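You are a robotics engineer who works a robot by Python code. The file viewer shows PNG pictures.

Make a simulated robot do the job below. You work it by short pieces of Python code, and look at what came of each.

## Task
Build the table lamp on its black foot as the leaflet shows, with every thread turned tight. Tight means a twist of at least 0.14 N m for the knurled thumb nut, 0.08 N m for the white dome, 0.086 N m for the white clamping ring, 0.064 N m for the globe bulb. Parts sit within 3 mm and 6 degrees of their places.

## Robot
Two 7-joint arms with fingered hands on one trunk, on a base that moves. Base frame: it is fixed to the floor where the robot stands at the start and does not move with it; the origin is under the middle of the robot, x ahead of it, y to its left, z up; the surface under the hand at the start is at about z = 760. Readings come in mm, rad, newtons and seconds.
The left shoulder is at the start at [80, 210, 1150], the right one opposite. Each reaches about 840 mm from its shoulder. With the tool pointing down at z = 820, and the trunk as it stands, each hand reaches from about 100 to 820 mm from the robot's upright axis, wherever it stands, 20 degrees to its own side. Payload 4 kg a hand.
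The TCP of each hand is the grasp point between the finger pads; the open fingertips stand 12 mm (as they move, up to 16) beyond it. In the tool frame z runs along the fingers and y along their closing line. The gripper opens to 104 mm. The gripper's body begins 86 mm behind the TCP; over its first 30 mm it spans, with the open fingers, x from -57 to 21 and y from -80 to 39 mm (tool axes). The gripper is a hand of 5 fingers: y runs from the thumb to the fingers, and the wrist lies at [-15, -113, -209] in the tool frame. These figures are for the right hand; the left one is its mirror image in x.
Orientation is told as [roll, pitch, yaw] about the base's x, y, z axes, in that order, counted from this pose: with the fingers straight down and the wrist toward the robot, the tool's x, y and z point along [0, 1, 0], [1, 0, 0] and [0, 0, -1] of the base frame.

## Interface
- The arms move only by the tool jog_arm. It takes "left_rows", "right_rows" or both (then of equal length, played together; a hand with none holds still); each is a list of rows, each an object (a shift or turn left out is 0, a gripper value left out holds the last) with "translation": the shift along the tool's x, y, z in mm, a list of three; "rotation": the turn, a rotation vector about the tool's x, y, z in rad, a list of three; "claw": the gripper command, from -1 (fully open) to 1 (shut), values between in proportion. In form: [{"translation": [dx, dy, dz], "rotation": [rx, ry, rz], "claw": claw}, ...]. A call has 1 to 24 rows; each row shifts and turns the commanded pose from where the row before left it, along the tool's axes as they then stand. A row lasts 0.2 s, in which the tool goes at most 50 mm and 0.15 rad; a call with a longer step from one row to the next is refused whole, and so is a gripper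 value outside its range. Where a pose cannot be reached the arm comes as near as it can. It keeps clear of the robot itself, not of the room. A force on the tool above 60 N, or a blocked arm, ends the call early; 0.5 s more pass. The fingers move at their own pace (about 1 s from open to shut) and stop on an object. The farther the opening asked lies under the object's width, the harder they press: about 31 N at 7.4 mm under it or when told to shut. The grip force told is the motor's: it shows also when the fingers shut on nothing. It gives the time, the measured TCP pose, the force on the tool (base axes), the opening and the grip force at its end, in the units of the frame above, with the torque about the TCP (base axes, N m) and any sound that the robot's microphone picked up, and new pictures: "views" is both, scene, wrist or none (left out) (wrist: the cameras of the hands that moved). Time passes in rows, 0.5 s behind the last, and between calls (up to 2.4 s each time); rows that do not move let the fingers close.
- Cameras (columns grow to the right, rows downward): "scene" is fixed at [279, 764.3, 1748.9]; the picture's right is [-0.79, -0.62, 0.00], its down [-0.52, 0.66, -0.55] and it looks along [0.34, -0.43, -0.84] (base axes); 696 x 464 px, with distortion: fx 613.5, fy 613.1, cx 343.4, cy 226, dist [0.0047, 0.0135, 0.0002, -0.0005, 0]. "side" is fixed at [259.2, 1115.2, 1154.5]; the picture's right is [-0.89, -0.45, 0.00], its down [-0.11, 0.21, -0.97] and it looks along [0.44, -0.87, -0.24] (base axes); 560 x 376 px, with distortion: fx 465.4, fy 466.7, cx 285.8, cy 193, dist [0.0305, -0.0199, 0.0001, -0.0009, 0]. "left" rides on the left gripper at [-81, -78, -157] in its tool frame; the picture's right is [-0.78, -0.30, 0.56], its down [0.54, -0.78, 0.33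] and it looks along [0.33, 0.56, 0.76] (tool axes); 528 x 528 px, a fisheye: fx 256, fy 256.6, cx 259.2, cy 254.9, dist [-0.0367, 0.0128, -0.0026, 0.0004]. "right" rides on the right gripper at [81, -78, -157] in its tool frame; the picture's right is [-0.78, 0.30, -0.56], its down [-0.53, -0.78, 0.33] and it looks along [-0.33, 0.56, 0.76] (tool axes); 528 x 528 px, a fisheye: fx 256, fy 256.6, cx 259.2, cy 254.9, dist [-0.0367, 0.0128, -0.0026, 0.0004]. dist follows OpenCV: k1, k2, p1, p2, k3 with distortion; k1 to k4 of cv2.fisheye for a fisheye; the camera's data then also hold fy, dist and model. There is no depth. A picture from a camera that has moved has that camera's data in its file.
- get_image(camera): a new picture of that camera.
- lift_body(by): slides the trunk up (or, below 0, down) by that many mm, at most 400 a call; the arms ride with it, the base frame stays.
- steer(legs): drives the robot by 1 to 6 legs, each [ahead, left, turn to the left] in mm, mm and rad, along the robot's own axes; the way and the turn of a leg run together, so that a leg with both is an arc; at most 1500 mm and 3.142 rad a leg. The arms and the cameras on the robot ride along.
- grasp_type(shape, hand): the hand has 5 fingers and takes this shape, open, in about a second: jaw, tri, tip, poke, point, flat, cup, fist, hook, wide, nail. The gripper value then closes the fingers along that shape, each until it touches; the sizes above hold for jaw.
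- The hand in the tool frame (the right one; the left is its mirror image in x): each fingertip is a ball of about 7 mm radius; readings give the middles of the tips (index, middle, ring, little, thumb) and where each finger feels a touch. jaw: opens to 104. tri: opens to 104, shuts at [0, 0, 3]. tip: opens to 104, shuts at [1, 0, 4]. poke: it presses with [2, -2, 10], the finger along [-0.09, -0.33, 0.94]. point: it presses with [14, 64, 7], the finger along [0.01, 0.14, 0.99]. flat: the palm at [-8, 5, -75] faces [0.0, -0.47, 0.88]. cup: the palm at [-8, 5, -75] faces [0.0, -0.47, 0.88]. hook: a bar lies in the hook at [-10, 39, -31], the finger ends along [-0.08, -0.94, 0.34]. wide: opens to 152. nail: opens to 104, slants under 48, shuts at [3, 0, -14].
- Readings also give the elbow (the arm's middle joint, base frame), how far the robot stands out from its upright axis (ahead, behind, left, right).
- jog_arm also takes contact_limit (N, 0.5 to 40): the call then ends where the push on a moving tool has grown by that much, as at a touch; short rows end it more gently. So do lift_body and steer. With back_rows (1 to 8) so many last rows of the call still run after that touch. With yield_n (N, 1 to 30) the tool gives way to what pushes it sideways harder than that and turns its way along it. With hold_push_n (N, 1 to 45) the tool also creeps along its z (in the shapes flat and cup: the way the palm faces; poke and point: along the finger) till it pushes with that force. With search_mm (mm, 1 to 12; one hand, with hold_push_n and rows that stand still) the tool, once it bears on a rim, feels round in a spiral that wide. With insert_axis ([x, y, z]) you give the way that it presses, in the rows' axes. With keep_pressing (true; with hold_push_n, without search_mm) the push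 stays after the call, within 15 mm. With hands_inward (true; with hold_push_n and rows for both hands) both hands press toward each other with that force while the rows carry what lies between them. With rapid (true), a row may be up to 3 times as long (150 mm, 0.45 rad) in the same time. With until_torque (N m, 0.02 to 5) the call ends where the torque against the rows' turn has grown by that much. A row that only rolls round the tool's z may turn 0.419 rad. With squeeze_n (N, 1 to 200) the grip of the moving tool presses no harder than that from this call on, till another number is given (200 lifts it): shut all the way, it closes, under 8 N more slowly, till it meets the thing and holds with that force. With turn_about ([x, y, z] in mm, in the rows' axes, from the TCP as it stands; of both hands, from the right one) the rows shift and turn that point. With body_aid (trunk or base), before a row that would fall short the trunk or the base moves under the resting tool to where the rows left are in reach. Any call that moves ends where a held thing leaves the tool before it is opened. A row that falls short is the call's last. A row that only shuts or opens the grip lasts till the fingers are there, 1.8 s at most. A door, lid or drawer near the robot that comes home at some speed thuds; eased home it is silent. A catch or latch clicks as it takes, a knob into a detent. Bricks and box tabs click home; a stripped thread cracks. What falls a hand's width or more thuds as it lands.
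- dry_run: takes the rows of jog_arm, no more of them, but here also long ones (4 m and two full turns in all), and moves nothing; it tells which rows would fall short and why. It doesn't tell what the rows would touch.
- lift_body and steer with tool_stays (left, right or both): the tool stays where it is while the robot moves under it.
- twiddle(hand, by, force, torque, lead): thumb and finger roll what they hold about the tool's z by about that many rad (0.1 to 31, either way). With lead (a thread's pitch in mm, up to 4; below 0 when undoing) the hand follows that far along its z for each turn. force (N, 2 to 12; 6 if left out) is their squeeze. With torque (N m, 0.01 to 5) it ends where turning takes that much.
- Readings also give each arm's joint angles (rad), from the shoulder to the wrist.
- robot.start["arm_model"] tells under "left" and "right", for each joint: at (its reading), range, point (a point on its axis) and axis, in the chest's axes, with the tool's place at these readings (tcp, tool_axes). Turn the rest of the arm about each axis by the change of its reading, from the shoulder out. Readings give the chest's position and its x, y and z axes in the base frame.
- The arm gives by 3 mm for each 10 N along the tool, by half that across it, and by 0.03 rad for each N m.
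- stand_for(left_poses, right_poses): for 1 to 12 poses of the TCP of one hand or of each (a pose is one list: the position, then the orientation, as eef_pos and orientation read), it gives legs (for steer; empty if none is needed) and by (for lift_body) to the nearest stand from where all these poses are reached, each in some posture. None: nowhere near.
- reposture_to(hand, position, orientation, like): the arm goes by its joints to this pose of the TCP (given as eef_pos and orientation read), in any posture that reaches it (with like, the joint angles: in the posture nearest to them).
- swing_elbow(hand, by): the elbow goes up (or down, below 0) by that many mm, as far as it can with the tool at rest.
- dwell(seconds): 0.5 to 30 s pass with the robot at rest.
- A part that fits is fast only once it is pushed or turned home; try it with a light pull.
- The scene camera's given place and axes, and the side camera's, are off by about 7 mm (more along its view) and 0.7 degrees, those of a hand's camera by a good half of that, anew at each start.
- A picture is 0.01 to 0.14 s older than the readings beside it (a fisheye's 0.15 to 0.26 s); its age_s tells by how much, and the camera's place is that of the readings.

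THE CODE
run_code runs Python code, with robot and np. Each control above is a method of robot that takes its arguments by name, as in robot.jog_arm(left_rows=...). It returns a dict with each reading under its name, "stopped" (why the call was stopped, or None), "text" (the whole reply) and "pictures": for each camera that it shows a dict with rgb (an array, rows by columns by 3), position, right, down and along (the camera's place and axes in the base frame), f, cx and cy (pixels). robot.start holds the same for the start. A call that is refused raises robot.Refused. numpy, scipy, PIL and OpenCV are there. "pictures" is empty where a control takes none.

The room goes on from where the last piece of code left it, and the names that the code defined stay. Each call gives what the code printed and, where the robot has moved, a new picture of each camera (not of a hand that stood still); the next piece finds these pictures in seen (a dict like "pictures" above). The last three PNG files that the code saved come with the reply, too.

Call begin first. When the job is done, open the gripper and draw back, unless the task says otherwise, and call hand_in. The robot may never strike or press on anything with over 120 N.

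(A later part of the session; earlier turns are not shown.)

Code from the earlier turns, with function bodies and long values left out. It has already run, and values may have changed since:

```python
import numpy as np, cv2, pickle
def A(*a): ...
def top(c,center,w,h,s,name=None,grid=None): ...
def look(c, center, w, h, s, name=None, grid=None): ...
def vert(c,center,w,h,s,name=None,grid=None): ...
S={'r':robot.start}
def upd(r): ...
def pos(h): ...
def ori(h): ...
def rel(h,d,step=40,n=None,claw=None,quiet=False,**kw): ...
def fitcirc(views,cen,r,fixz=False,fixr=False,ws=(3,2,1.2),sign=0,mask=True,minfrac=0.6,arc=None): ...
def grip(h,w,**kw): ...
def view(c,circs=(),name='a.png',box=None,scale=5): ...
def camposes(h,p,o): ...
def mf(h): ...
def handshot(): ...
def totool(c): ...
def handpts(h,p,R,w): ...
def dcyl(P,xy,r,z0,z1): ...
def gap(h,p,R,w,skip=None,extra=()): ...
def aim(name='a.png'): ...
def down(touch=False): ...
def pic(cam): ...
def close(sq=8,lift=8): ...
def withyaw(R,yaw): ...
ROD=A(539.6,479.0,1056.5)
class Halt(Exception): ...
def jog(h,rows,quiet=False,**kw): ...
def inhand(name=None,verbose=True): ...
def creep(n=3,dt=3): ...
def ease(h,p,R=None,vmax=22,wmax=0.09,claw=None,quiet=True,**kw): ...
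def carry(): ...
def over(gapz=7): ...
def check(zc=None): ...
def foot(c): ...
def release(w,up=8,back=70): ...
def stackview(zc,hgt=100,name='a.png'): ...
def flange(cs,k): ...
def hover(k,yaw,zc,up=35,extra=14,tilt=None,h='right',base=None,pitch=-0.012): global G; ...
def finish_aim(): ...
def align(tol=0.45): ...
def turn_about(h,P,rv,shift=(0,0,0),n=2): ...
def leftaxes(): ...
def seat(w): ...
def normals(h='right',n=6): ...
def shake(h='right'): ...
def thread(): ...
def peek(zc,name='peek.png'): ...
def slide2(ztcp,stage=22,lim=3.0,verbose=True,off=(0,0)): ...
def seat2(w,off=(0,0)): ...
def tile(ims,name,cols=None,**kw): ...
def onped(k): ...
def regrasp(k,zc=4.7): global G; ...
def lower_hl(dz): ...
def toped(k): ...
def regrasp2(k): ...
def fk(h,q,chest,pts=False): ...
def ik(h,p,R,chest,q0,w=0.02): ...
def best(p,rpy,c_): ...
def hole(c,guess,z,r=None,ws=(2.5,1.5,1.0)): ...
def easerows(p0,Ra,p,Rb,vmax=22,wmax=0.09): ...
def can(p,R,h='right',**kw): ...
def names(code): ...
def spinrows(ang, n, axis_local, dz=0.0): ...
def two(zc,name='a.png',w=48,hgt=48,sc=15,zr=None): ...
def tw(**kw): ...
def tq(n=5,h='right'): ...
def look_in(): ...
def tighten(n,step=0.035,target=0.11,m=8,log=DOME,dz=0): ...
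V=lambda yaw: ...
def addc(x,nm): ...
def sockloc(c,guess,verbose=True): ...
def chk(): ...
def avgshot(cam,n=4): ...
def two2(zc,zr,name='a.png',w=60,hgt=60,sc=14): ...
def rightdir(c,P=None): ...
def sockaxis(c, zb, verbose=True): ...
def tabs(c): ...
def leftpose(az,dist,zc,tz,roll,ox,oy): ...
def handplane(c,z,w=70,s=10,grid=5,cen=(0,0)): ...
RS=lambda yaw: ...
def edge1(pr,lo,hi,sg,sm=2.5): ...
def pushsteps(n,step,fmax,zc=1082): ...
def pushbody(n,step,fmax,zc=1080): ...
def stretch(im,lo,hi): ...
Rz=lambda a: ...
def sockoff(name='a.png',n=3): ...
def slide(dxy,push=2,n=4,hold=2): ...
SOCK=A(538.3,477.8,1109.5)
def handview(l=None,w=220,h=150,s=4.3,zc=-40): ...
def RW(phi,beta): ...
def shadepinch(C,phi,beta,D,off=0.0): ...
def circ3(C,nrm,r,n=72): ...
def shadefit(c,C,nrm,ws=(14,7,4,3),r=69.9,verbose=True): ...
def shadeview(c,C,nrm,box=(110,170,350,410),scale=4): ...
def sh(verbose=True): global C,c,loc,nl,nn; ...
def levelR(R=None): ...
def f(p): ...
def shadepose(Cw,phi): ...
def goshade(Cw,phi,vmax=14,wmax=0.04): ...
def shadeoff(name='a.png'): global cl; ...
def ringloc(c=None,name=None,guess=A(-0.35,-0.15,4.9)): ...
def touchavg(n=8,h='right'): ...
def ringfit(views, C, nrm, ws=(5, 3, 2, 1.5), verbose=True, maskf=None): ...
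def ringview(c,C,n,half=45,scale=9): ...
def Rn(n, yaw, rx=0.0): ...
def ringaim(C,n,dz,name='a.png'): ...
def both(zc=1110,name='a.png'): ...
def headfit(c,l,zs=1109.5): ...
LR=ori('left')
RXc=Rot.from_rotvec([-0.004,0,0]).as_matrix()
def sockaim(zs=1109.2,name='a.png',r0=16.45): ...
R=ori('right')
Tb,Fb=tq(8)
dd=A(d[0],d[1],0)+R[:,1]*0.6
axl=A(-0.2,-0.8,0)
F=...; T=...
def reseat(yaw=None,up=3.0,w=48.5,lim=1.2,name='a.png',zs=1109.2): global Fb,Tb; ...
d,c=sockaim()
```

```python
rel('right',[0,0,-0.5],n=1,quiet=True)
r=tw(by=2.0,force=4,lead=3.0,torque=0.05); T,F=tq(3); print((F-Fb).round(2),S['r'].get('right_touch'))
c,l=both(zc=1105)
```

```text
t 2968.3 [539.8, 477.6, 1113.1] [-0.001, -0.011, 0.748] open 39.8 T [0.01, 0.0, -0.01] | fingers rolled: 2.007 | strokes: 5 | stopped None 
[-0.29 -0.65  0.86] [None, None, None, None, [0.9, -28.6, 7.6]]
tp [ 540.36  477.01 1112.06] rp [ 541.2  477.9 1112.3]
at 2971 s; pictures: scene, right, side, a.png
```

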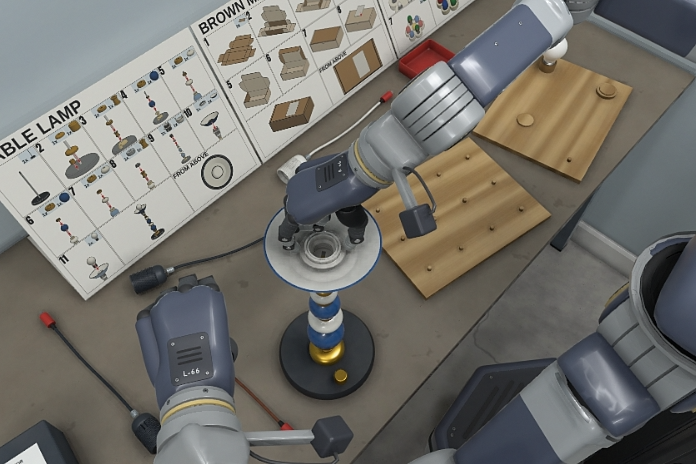

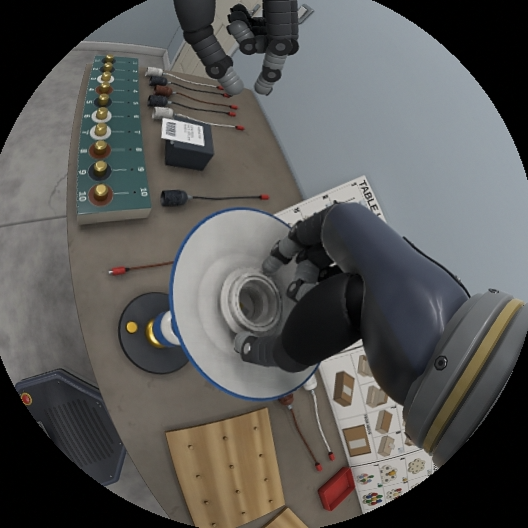

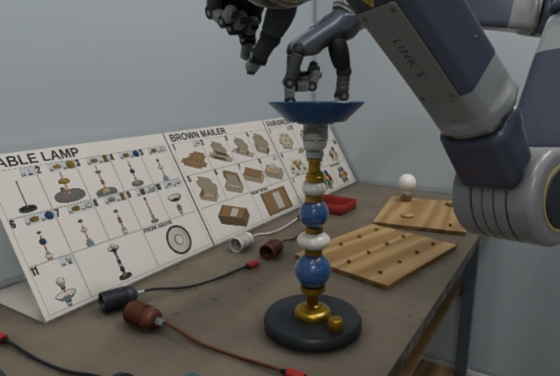

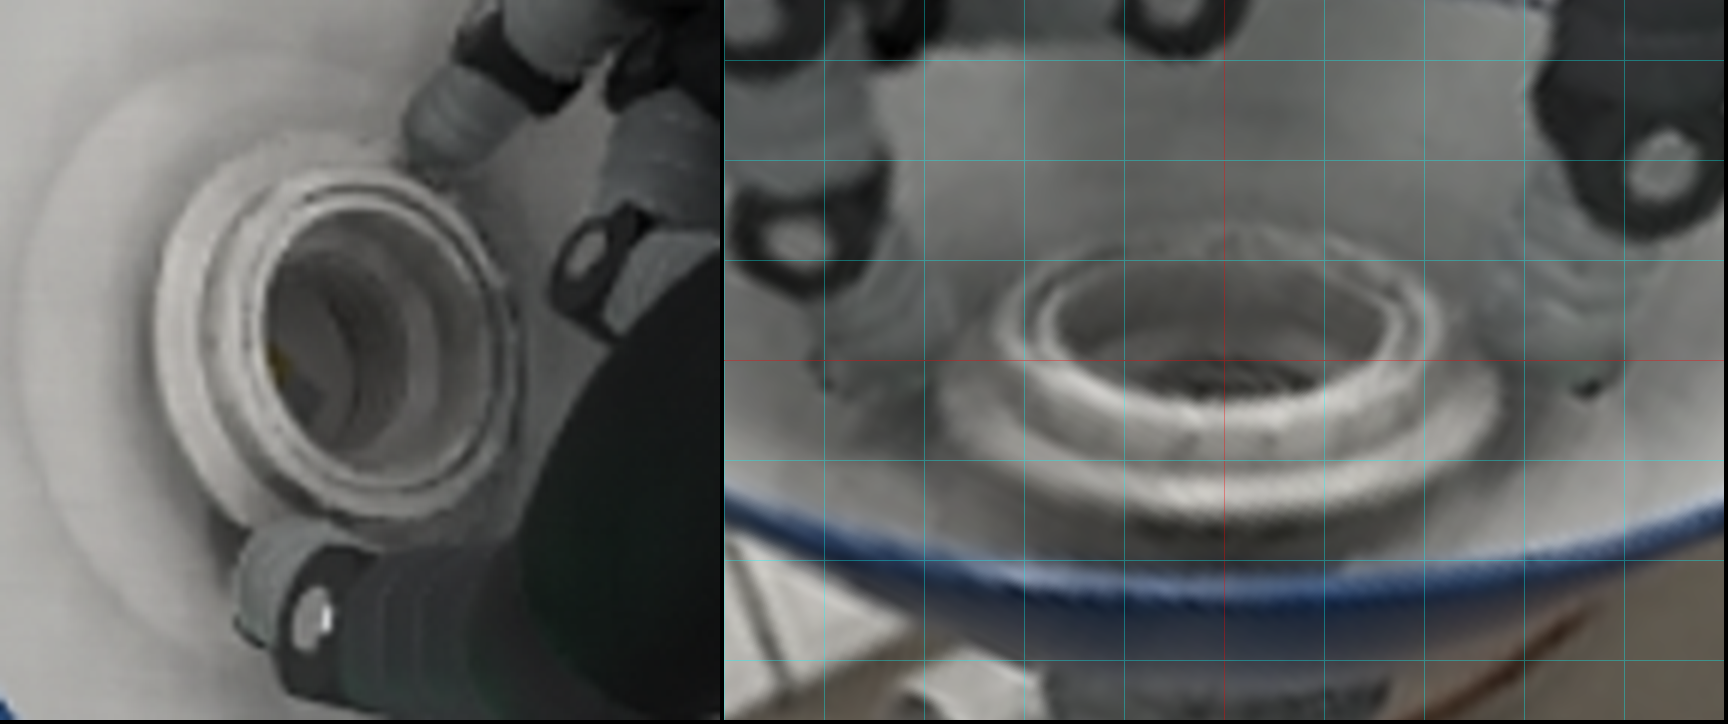

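```python
l0=l
chk(); r=jog('right',[{'translation':(ori('right').T@A(-0.8,-0.5,0.6)).tolist()},{'claw':1},{}],squeeze_n=5); T,F=tq(3); print((F-Fb).round(2)); touchavg(3)
ims=[look(l0,A(SOCK[0],SOCK[1],1105),80,50,8,grid=10)]
for i in range(3):
    try: rel('right',[0,0,1.0],n=1,quiet=True)
    except Halt as e: print(e); break
    T,F=tq(3); print(pos('right'),(F-Fb).round(2),S['r'].get('right_touch'),S['r']['right_opening']); l=avgshot('left',3); ims.append(look(l,A(SOCK[0],SOCK[1],1105),80,50,8,grid=10))
    if (F-Fb)[2]<-1.2: break
tile(ims,'a.png',cols=2)
```

```text
[ 541.2  477.9 1112.3] [-0.001, -0.011, 0.748] open 51.4 0.1
right t 2971.9 pos [540.8, 476.7, 1112.4] rpy [-0.001, -0.012, 0.748] F [0.2, -0.7, 2.3] T [0.02, 0.02, -0.02] open 44.0 grip 4.9 stop None
    {'left_mean force': [-0.06, -0.22, 0.04], 'right_mean force': [0.16, -0.29, 1.82], 'right_touch': [[0.5, 24.8, 6.9], None, None, None, [1.4, -24.9, 5.9]], "right joints allow a turn about the tool's z of": [1.396, -1.571]}
[-0.42 -0.86  3.4 ]
touch [[-0.17, 24.13, 5.7], [0.47, -24.27, 6.4]] 3 open 41.0
[ 540.6  477.1 1112.8] [-0.22 -2.03  2.55] [[-0.3, 22.6, 5.9], None, None, None, [0.8, -23.7, 5.4]] 41.0
[ 540.4  476.6 1115. ] [ 0.33 -0.85  0.4 ] [[0.4, 21.1, 4.8], None, None, None, [0.9, -23.2, 4.8]] 40.9
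[ 538.9  478.2 1116.7] [-0.25 -1.07 -0.34] [[0.0, 23.4, 6.0], None, None, None, [0.1, -23.6, 6.3]] 39.5
at 2982 s; pictures: scene, right, side, a.png
```

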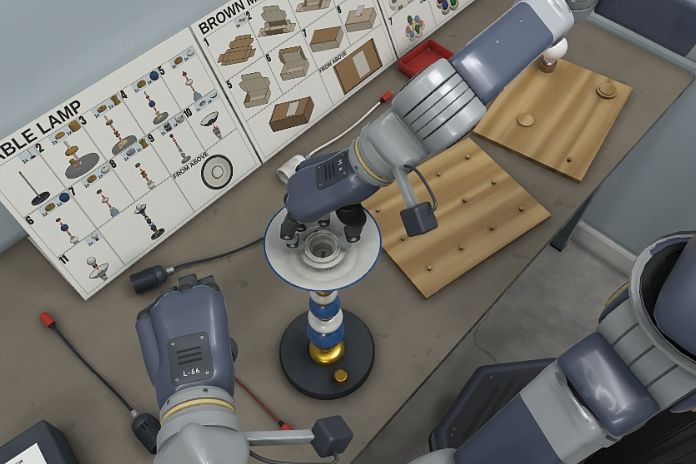

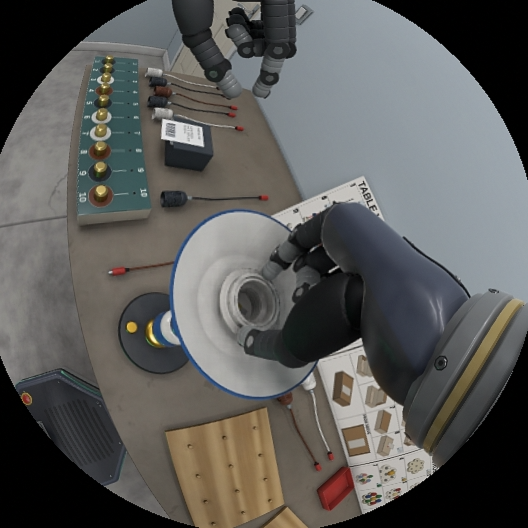

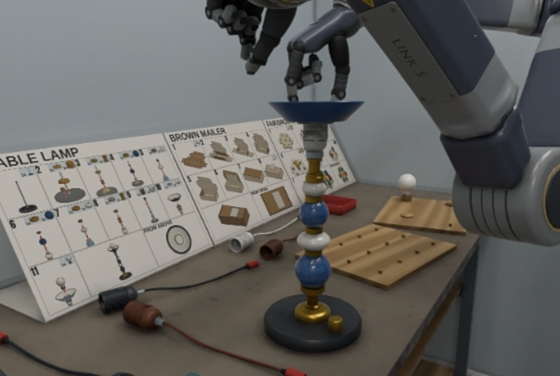

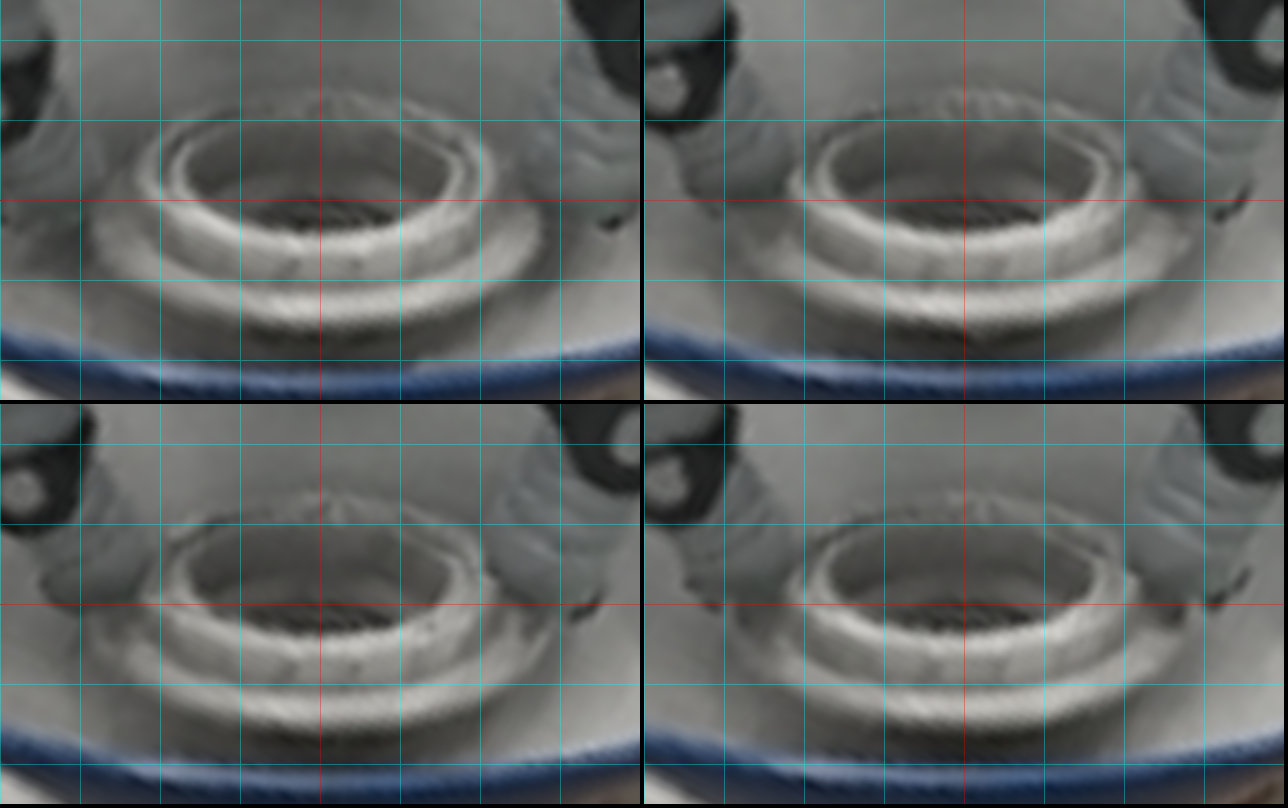

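```python
def ringh(l=None):
    l=l or avgshot('left',4); im=np.asarray(look(l,A(SOCK[0],SOCK[1],1105),80,60,10)).astype(float).mean(2)
    return l,im
reseat(None,up=1.5,lim=1.0)
la,ia=ringh()
r=tw(by=4.5,force=5,lead=3.0,torque=0.05); T,F=tq(3); print(pos('right'),(F-Fb).round(2),S['r'].get('right_touch'),S['r']['right_opening'])
lb,ib=ringh()
tile([look(k,A(SOCK[0],SOCK[1],1105),80,60,10,grid=5) for k in (la,lb)],'a.png')
```

```text
socket [ 539.29  476.23 1109.2    16.62] 0.18 tp [ 538.36  476.5  1116.65] to go [ 0.92 -0.27] foot [538.56 479.46] tool z [ 0.01   0.008 -1.   ]
right t 2990.5 pos [539.7, 477.6, 1113.8] rpy [0.001, -0.01, 0.748] F [-0.6, 0.1, 1.0] T [0.0, 0.02, 0.04] open 48.9 grip 0.0 stop stopped in row 10 (right hand): the force on the tool changed by as much as was asked; the commanded pose now lies on the row's line, as far along as the tool got
    {'right_touch': [None, None, None, None, [-0.1, -27.9, 9.0]], "right joints allow a turn about the tool's z of": [1.396, -1.571], 'stopped in row 10 (right hand)': "the force on the tool changed by as much as was asked; the commanded pose now lies on the row's line, as far along as the tool got"}
seated [ 540.   476.3 1113.2] [ 0.01 -0.48  0.52]
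touch None 0 open 49.17
t 3012.4 [541.6, 477.2, 1110.7] [0.001, -0.01, 0.748] open 47.0 T [0.02, -0.02, 0.01] | fingers rolled: 4.503 | strokes: 8 | stopped None 
[ 541.3  477.  1110.8] [0.06 0.16 0.58] None 50.8
at 3014 s; pictures: scene, right, side, a.png
```

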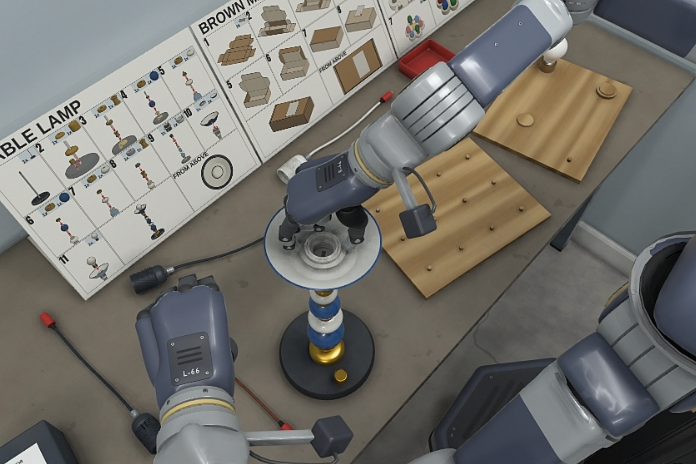

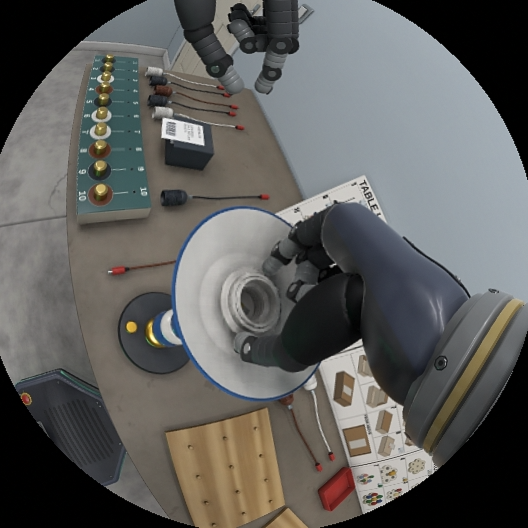

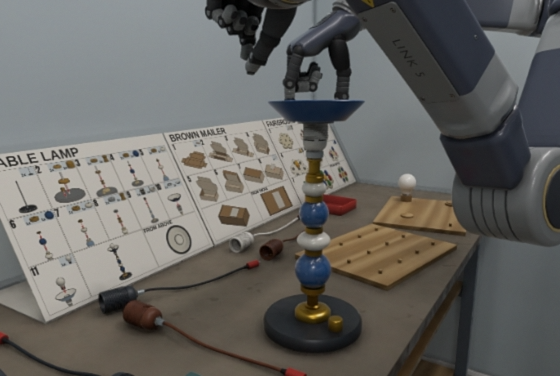

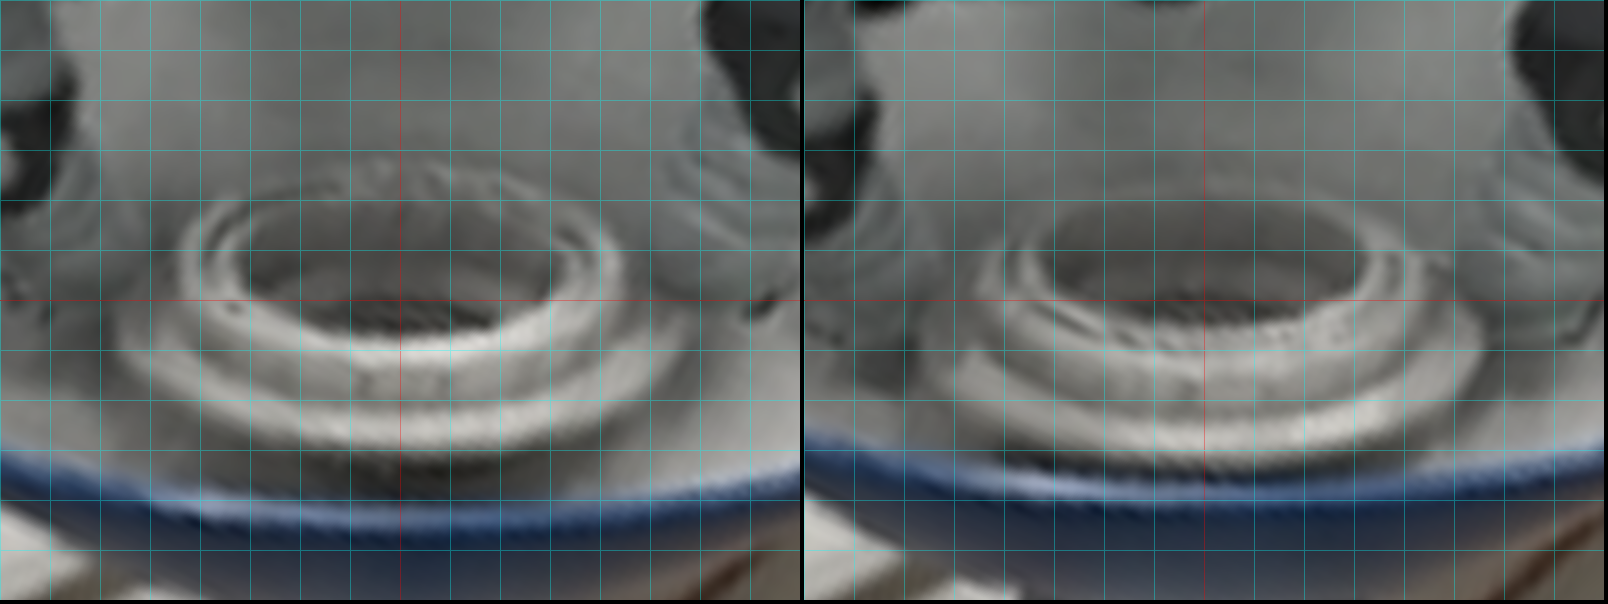

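```python
rel('right',[0,0,36],step=4,quiet=True); grip('right',95,quiet=True)
c=avgshot('right',5); l=avgshot('left',5); headfit(c,l); print(foot(c),foot(l))
r=ease('left',[558.5,630,990],LR); l=avgshot('left',6); s=avgshot('side',6)
tile([vert(l,A(ROD[0],ROD[1],1075),110,110,8,grid=10),top(c,A(SOCK[0],SOCK[1],1109.5),110,110,8,grid=10)],'a.png')
```

```text
R socket bore [ 540.13  476.05 1109.5    16.46] 0.17
shade [ 540.4  474.5 1121.6] tilt deg [ 2.2 -3.6] n 81 e 0.08 local [-1.1 -0.5 26.1] [-0.072 -0.005 -0.997]
L socket bore [ 538.35  478.42 1109.5    16.37] 0.3
shade [ 541.7  473.6 1120. ] tilt deg [ 1.4 -2.8] n 62 e 0.11 local [-136.3   28.    97.6] [-0.022  0.677 -0.735]
both socket bore [ 541.11  475.98 1107.62   16.66] 2 0.16
(array([538.96 , 479.632, 778.5  ,  79.716]), np.float64(0.21317592354280634)) (array([537.393, 480.295, 778.5  ,  79.26 ]), np.float64(0.21705608049038716))
at 3022 s; pictures: scene, right, left, side, a.png
```

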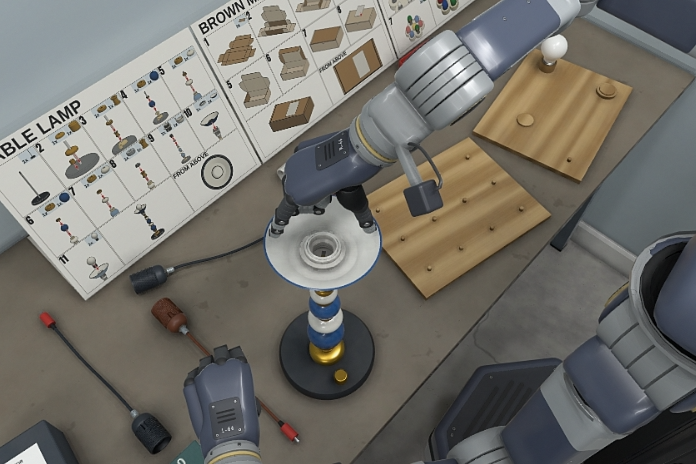

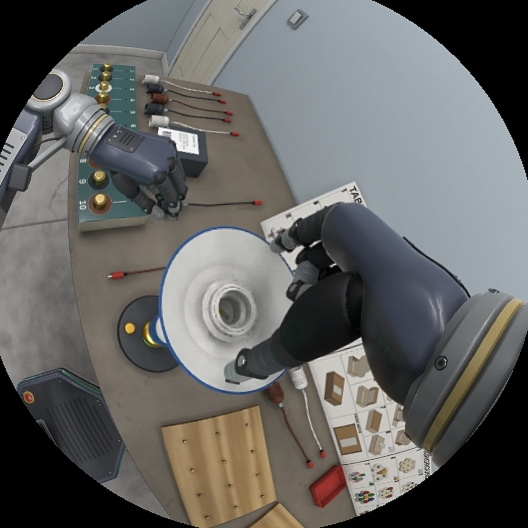

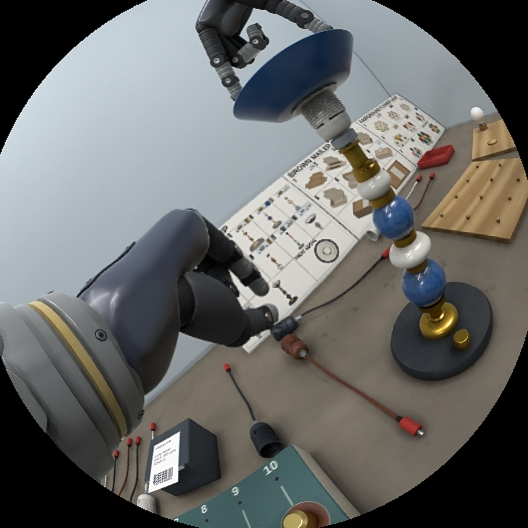

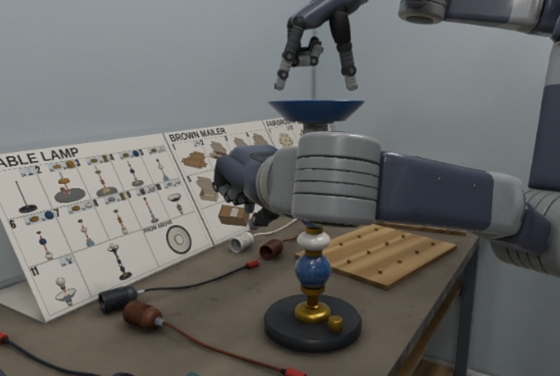

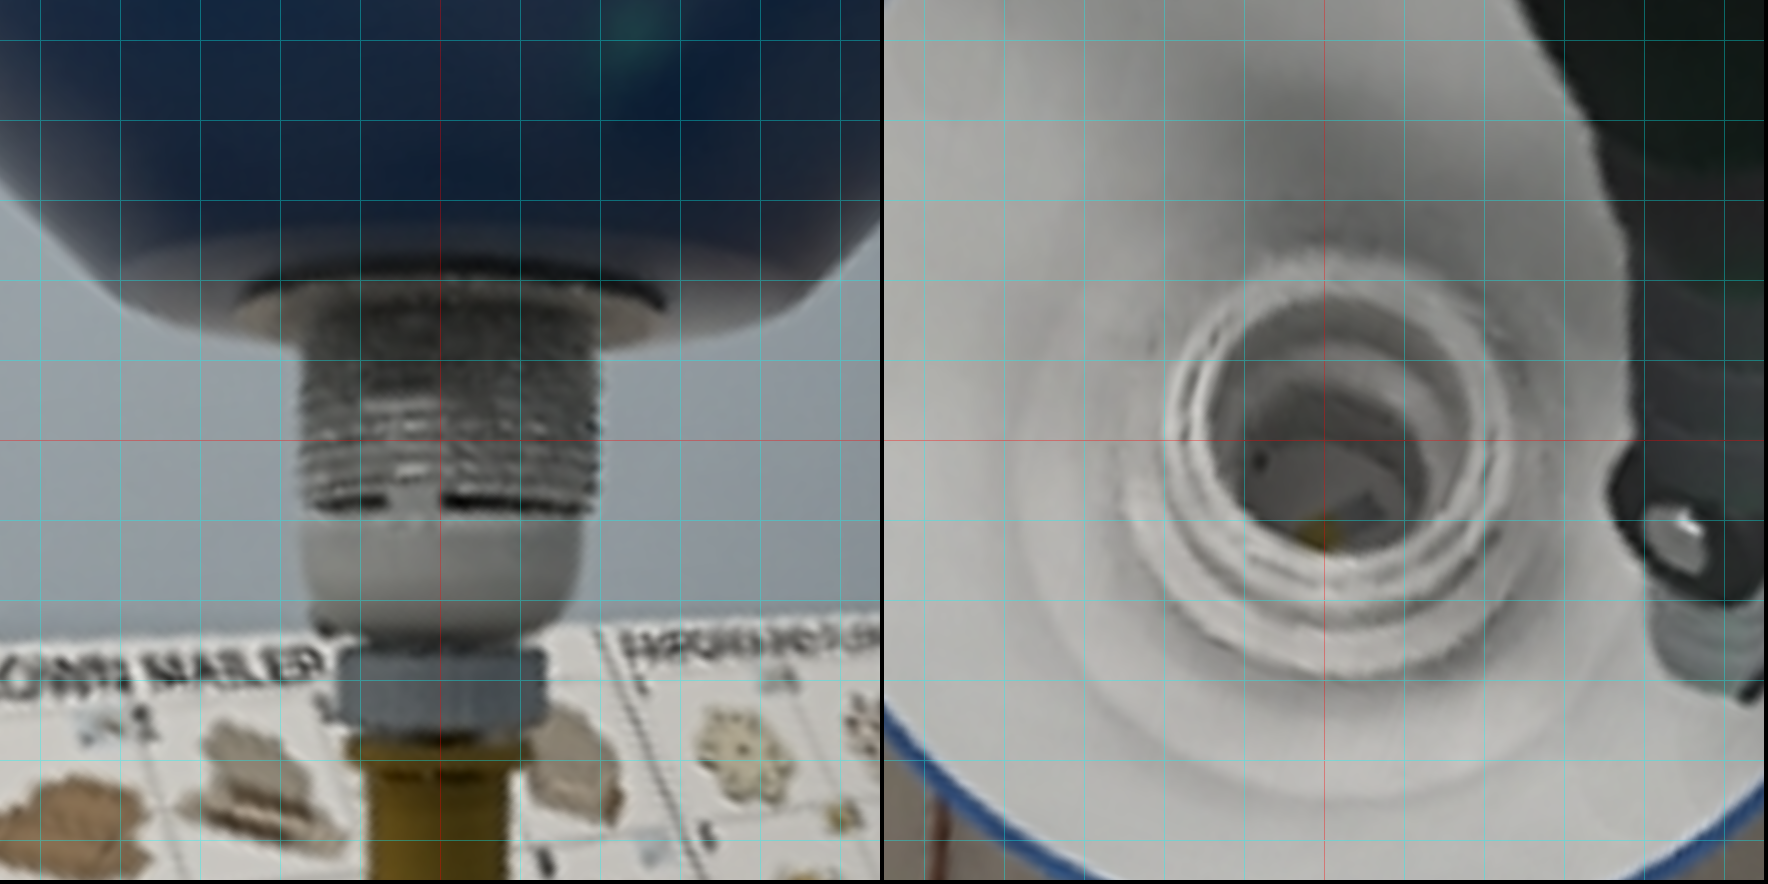

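```python
az=np.radians(122); un=A(np.cos(az),np.sin(az),0); SC=A(540.5,476.0,1109.3)
r=jog('right',[{'claw':1}],squeeze_n=7,quiet=True); print(S['r']['right_opening'])
tg=SC+un*15.8; Rp=V(az-np.pi/2)@RXc
ease('right',[tg[0],tg[1],1130],Rp,vmax=10)
c=avgshot('right',3); print(c['tp'],c['tips'][[0,4]],(c['tips'][[0,4]]@c['tR'].T+c['tp']-SC).round(1))
x,n,e=fitcirc([c],SC,16.45,fixz=True,mask=True,ws=(2.2,1.2,0.8),minfrac=0.3); print(x,e)
view(c,[(x[:3],x[3])],'a.png',box=(200,235,330,375),scale=6); Tb,Fb=tq(6)
def jointview(l=None,s=12): 
    l=l or avgshot('left',4); return vert(l,A(ROD[0],ROD[1],1072),60,50,s)
```

```text
0.2
[ 534.431  489.34  1130.088] [[ 2.1  3.3  3.8]
 [ 0.3 -7.7  2.9]] [[ -4.3  16.9  17. ]
 [-12.7   9.5  17.8]]
None 0
Traceback (most recent call last):
  File "code335", line 7, in <module>
    view(c,[(x[:3],x[3])],'a.png',box=(200,235,330,375),scale=6); Tb,Fb=tq(6)
             ~^^^^
TypeError: 'NoneType' object is not subscriptable
at 3028 s; pictures: scene, right, side
```

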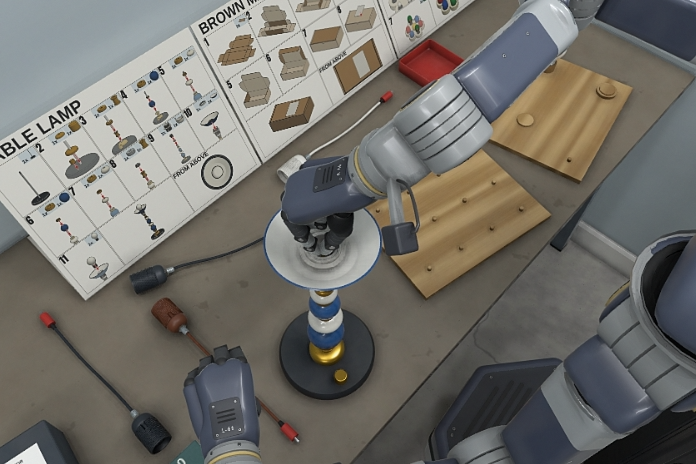

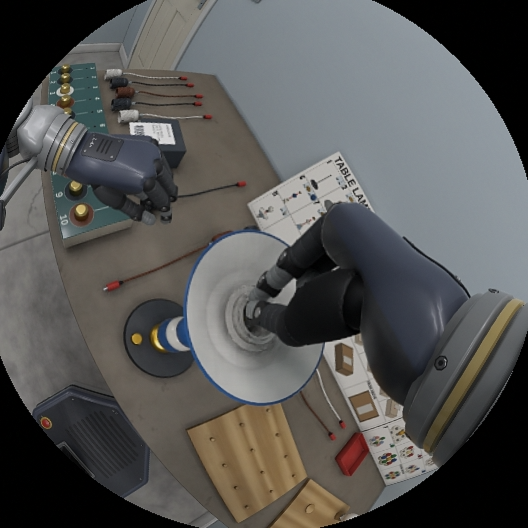

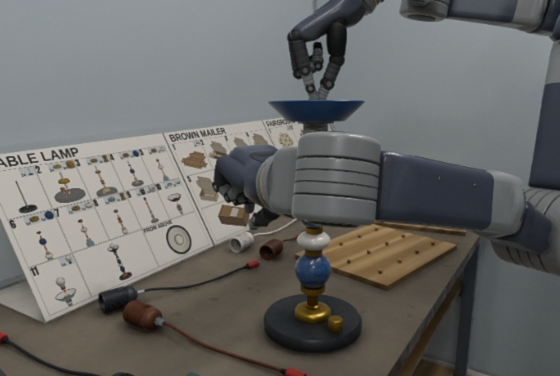

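```python
def jointview(l=None,s=10): 
    l=l or avgshot('left',4); return vert(l,A(ROD[0],ROD[1],1075),64,56,s)
Tb,Fb=tq(6); J=[jointview()]
r=rel('right',[-0.5,0.3,-13],step=0.8,contact_limit=1.5); T,F=tq(2); print((F-Fb).round(1),S['r'].get('right_touch'))
for f_ in (4,8):
    R=ori('right'); r=upd(robot.jog_arm(right_rows=[{'translation':(R.T@un*0.25).tolist()}]*4+[{}]*4,hold_push_n=f_)); T,F=tq(2)
    print(f_,pos('right'),(F-Fb).round(1),'along un',round((F-Fb)@un,1),r.get('right_touch'),r['stopped'],r.get('heard')); J.append(jointview())
tile(J,'a.png')
```

```text
right t 3034.9 pos [532.3, 489.6, 1123.5] rpy [0.001, -0.01, 0.561] F [0.4, -0.2, -0.1] T [-0.04, -0.01, -0.02] open 0.2 grip 7.5 stop stopped in row 13 (right hand): the force on the tool changed by as much as was asked; the commanded pose now lies on the row's line, as far along as the tool got
    {"right joints allow a turn about the tool's z of": [1.222, -1.745], 'stopped in row 13 (right hand)': "the force on the tool changed by as much as was asked; the commanded pose now lies on the row's line, as far along as the tool got"}
[0.1 0.3 0.1] None
4 [ 532.2  490.  1123.4] [-0.4 -1.   4.2] along un -0.6 None None None
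8 [ 532.8  491.1 1121.7] [-0.8 -1.7  8.7] along un -1.1 [None, None, None, None, [0.4, -7.2, 8.3]] None None
at 3043 s; pictures: scene, right, side, a.png
```

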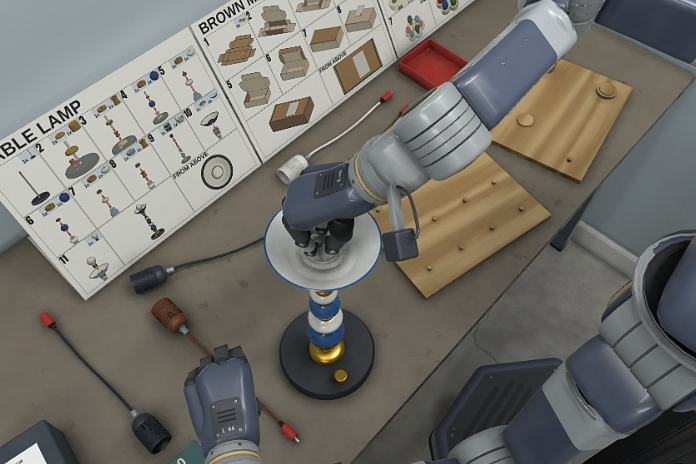

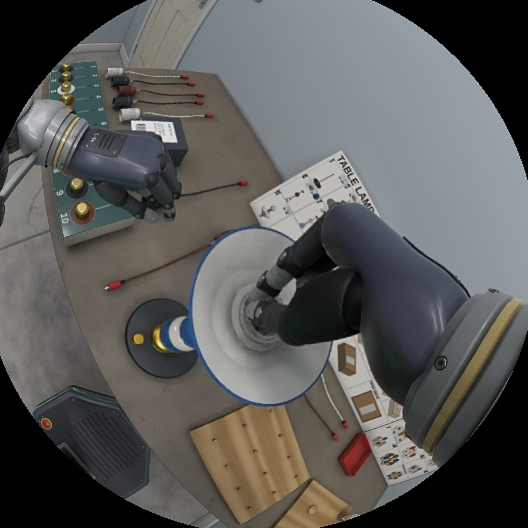

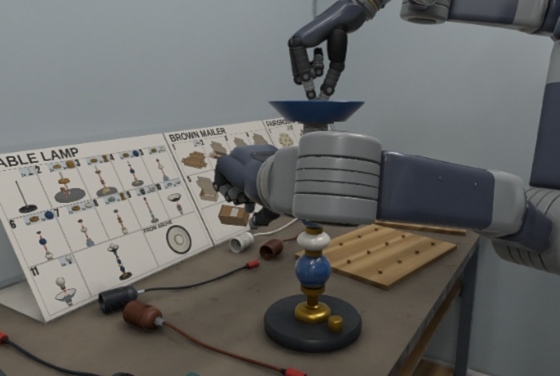

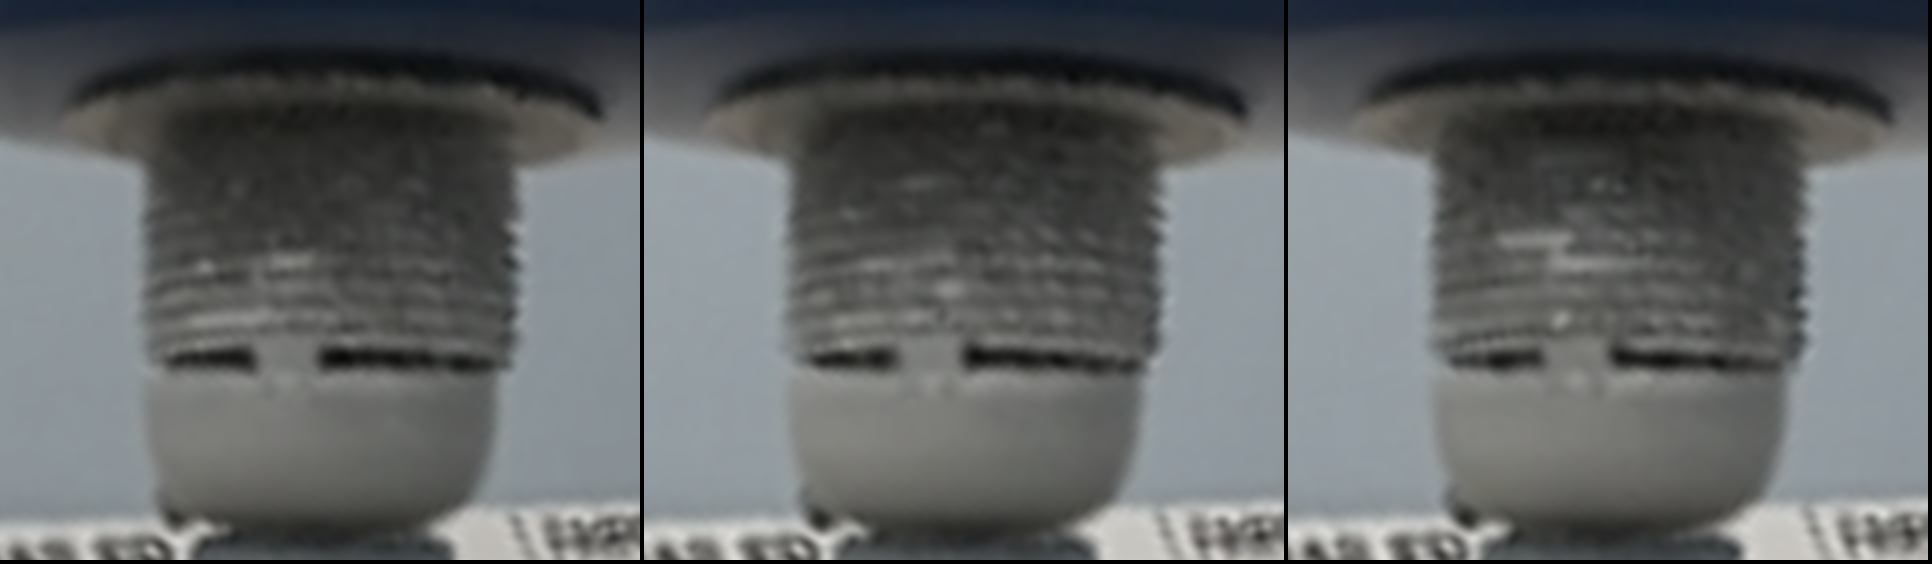

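```python
J=J[-1:]
for f_ in (12,16,20):
    r=upd(robot.jog_arm(right_rows=[{}]*8,hold_push_n=f_)); h_=r.get('heard'); T,F=tq(2)
    print(f_,pos('right'),(F-Fb).round(1),'along un',round((F-Fb)@un,1),r.get('right_touch'),r['right_opening'],r['stopped'],h_); J.append(jointview())
    if h_ or np.linalg.norm((F-Fb)[:2])>3: break
tile(J,'a.png',cols=2)
```

```text
12 [ 532.8  491.4 1121.7] [-1.3 -0.9 11.4] along un -0.1 [None, None, None, None, [1.0, -7.1, 8.6]] 0.2 None None
16 [ 531.4  493.2 1120.1] [-2.  -0.4 15.6] along un 0.7 [None, None, None, None, [2.7, -6.4, 8.9]] 0.2 None None
20 [ 531.2  493.4 1120. ] [-2.6 -1.  18.7] along un 0.5 [None, None, None, None, [2.6, -7.0, 8.9]] 0.2 None None
at 3053 s; pictures: scene, side, a.png
```

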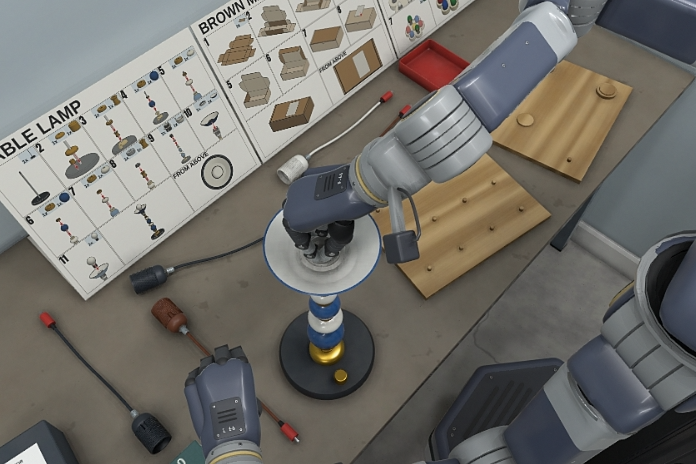

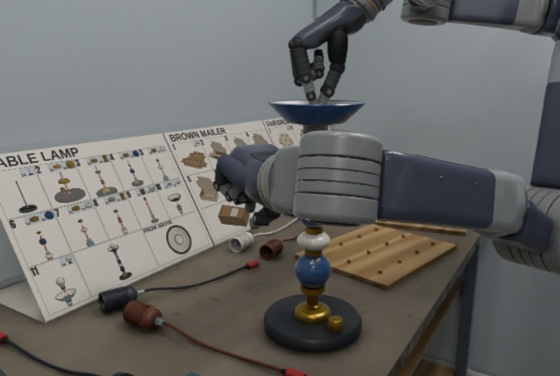

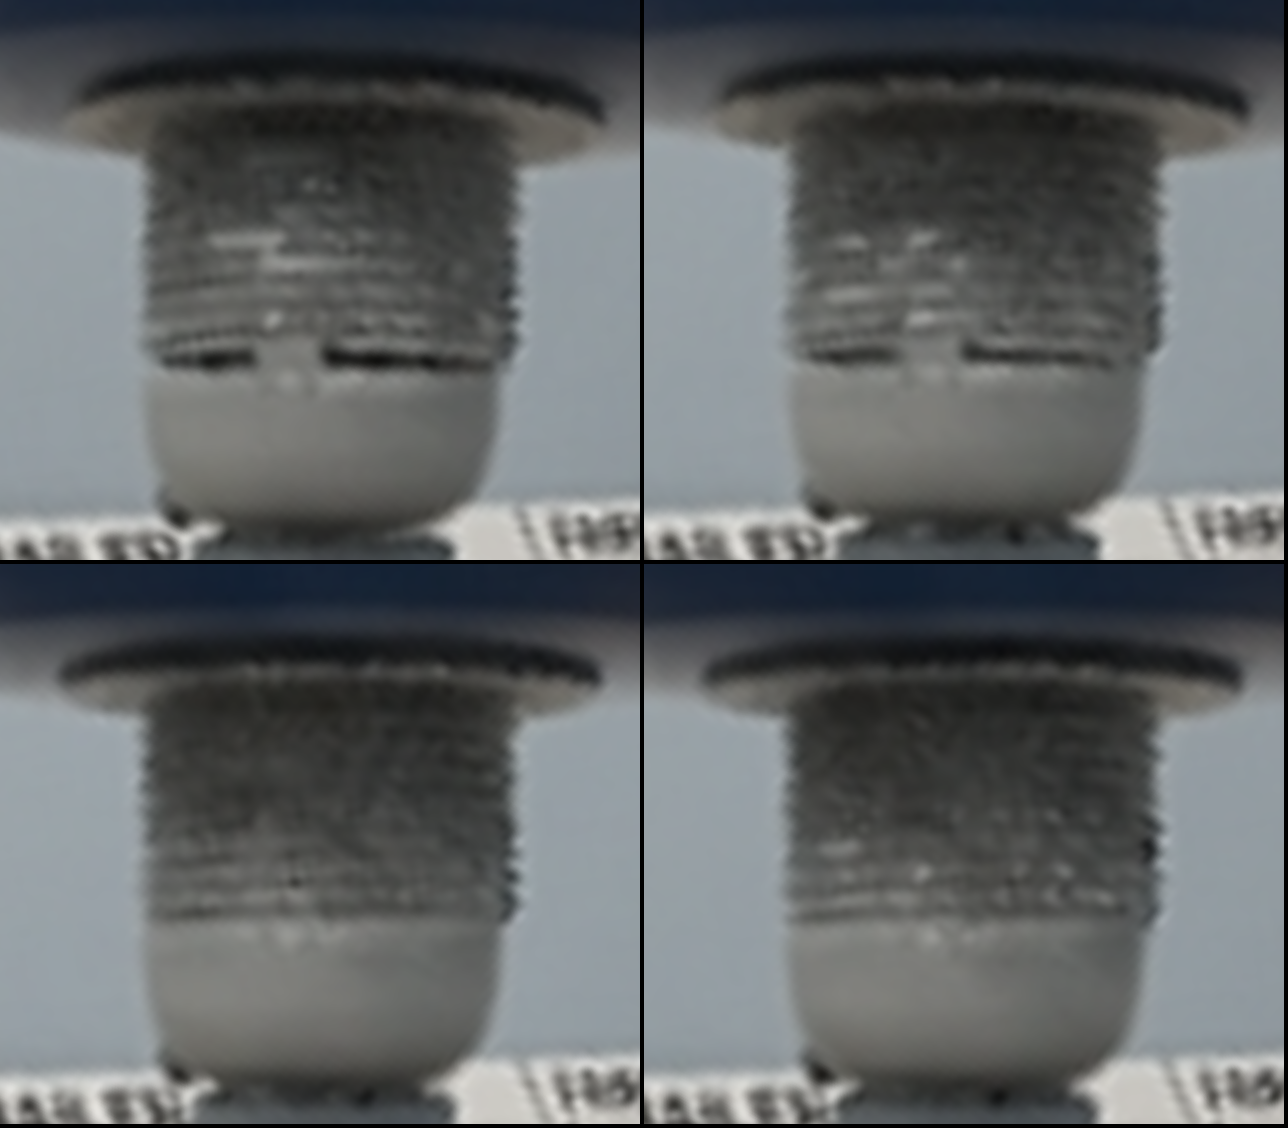

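```python
J=J[-1:]
R=ori('right'); r=upd(robot.jog_arm(right_rows=[{'translation':(R.T@A(-0.25,-0.1,0)).tolist()}]*3+[{}]*7,hold_push_n=26)); h_=r.get('heard'); T,F=tq(2)
print(pos('right'),(F-Fb).round(1),r.get('right_touch'),r['right_opening'],r['stopped'],h_); J.append(jointview())
r=rel('right',[0,0,14],step=1.5,quiet=True); print(r.get('heard')); J.append(jointview())
upd(robot.dwell(seconds=10)); J.append(jointview())
ease('right',[539.3,479,1148],V(0.75)@RXc,vmax=10); grip('right',95,quiet=True)
c=avgshot('right',5); x,n,e=fitcirc([c],[539,478.5,1108.8],16.45,fixz=True,mask=False,ws=(2.5,1.5,0.8),minfrac=0.3); print('socket',x.round(2),'foot',foot(c)[0].round(2)); shadefit(c,A(SOCK[0],SOCK[1],1121),A(0,0,1.),r=69.6)
tile(J,'a.png',cols=2)
```

```text
[ 530.6  493.1 1119.6] [-3.2 -0.9 26.8] [None, None, None, None, [1.2, -7.3, 9.0]] 0.2 None None
None
socket [ 539.27  478.46 1108.8    16.5 ] foot [539.23 479.44 778.5   79.54]
shade [ 539.7  477.7 1119.9] tilt deg [ 0.  -0.2] n 82 e 0.08 local [ 0.8  0.2 23.8] [-0.006  0.003 -1.   ]
at 3073 s; pictures: scene, right, side, a.png
```

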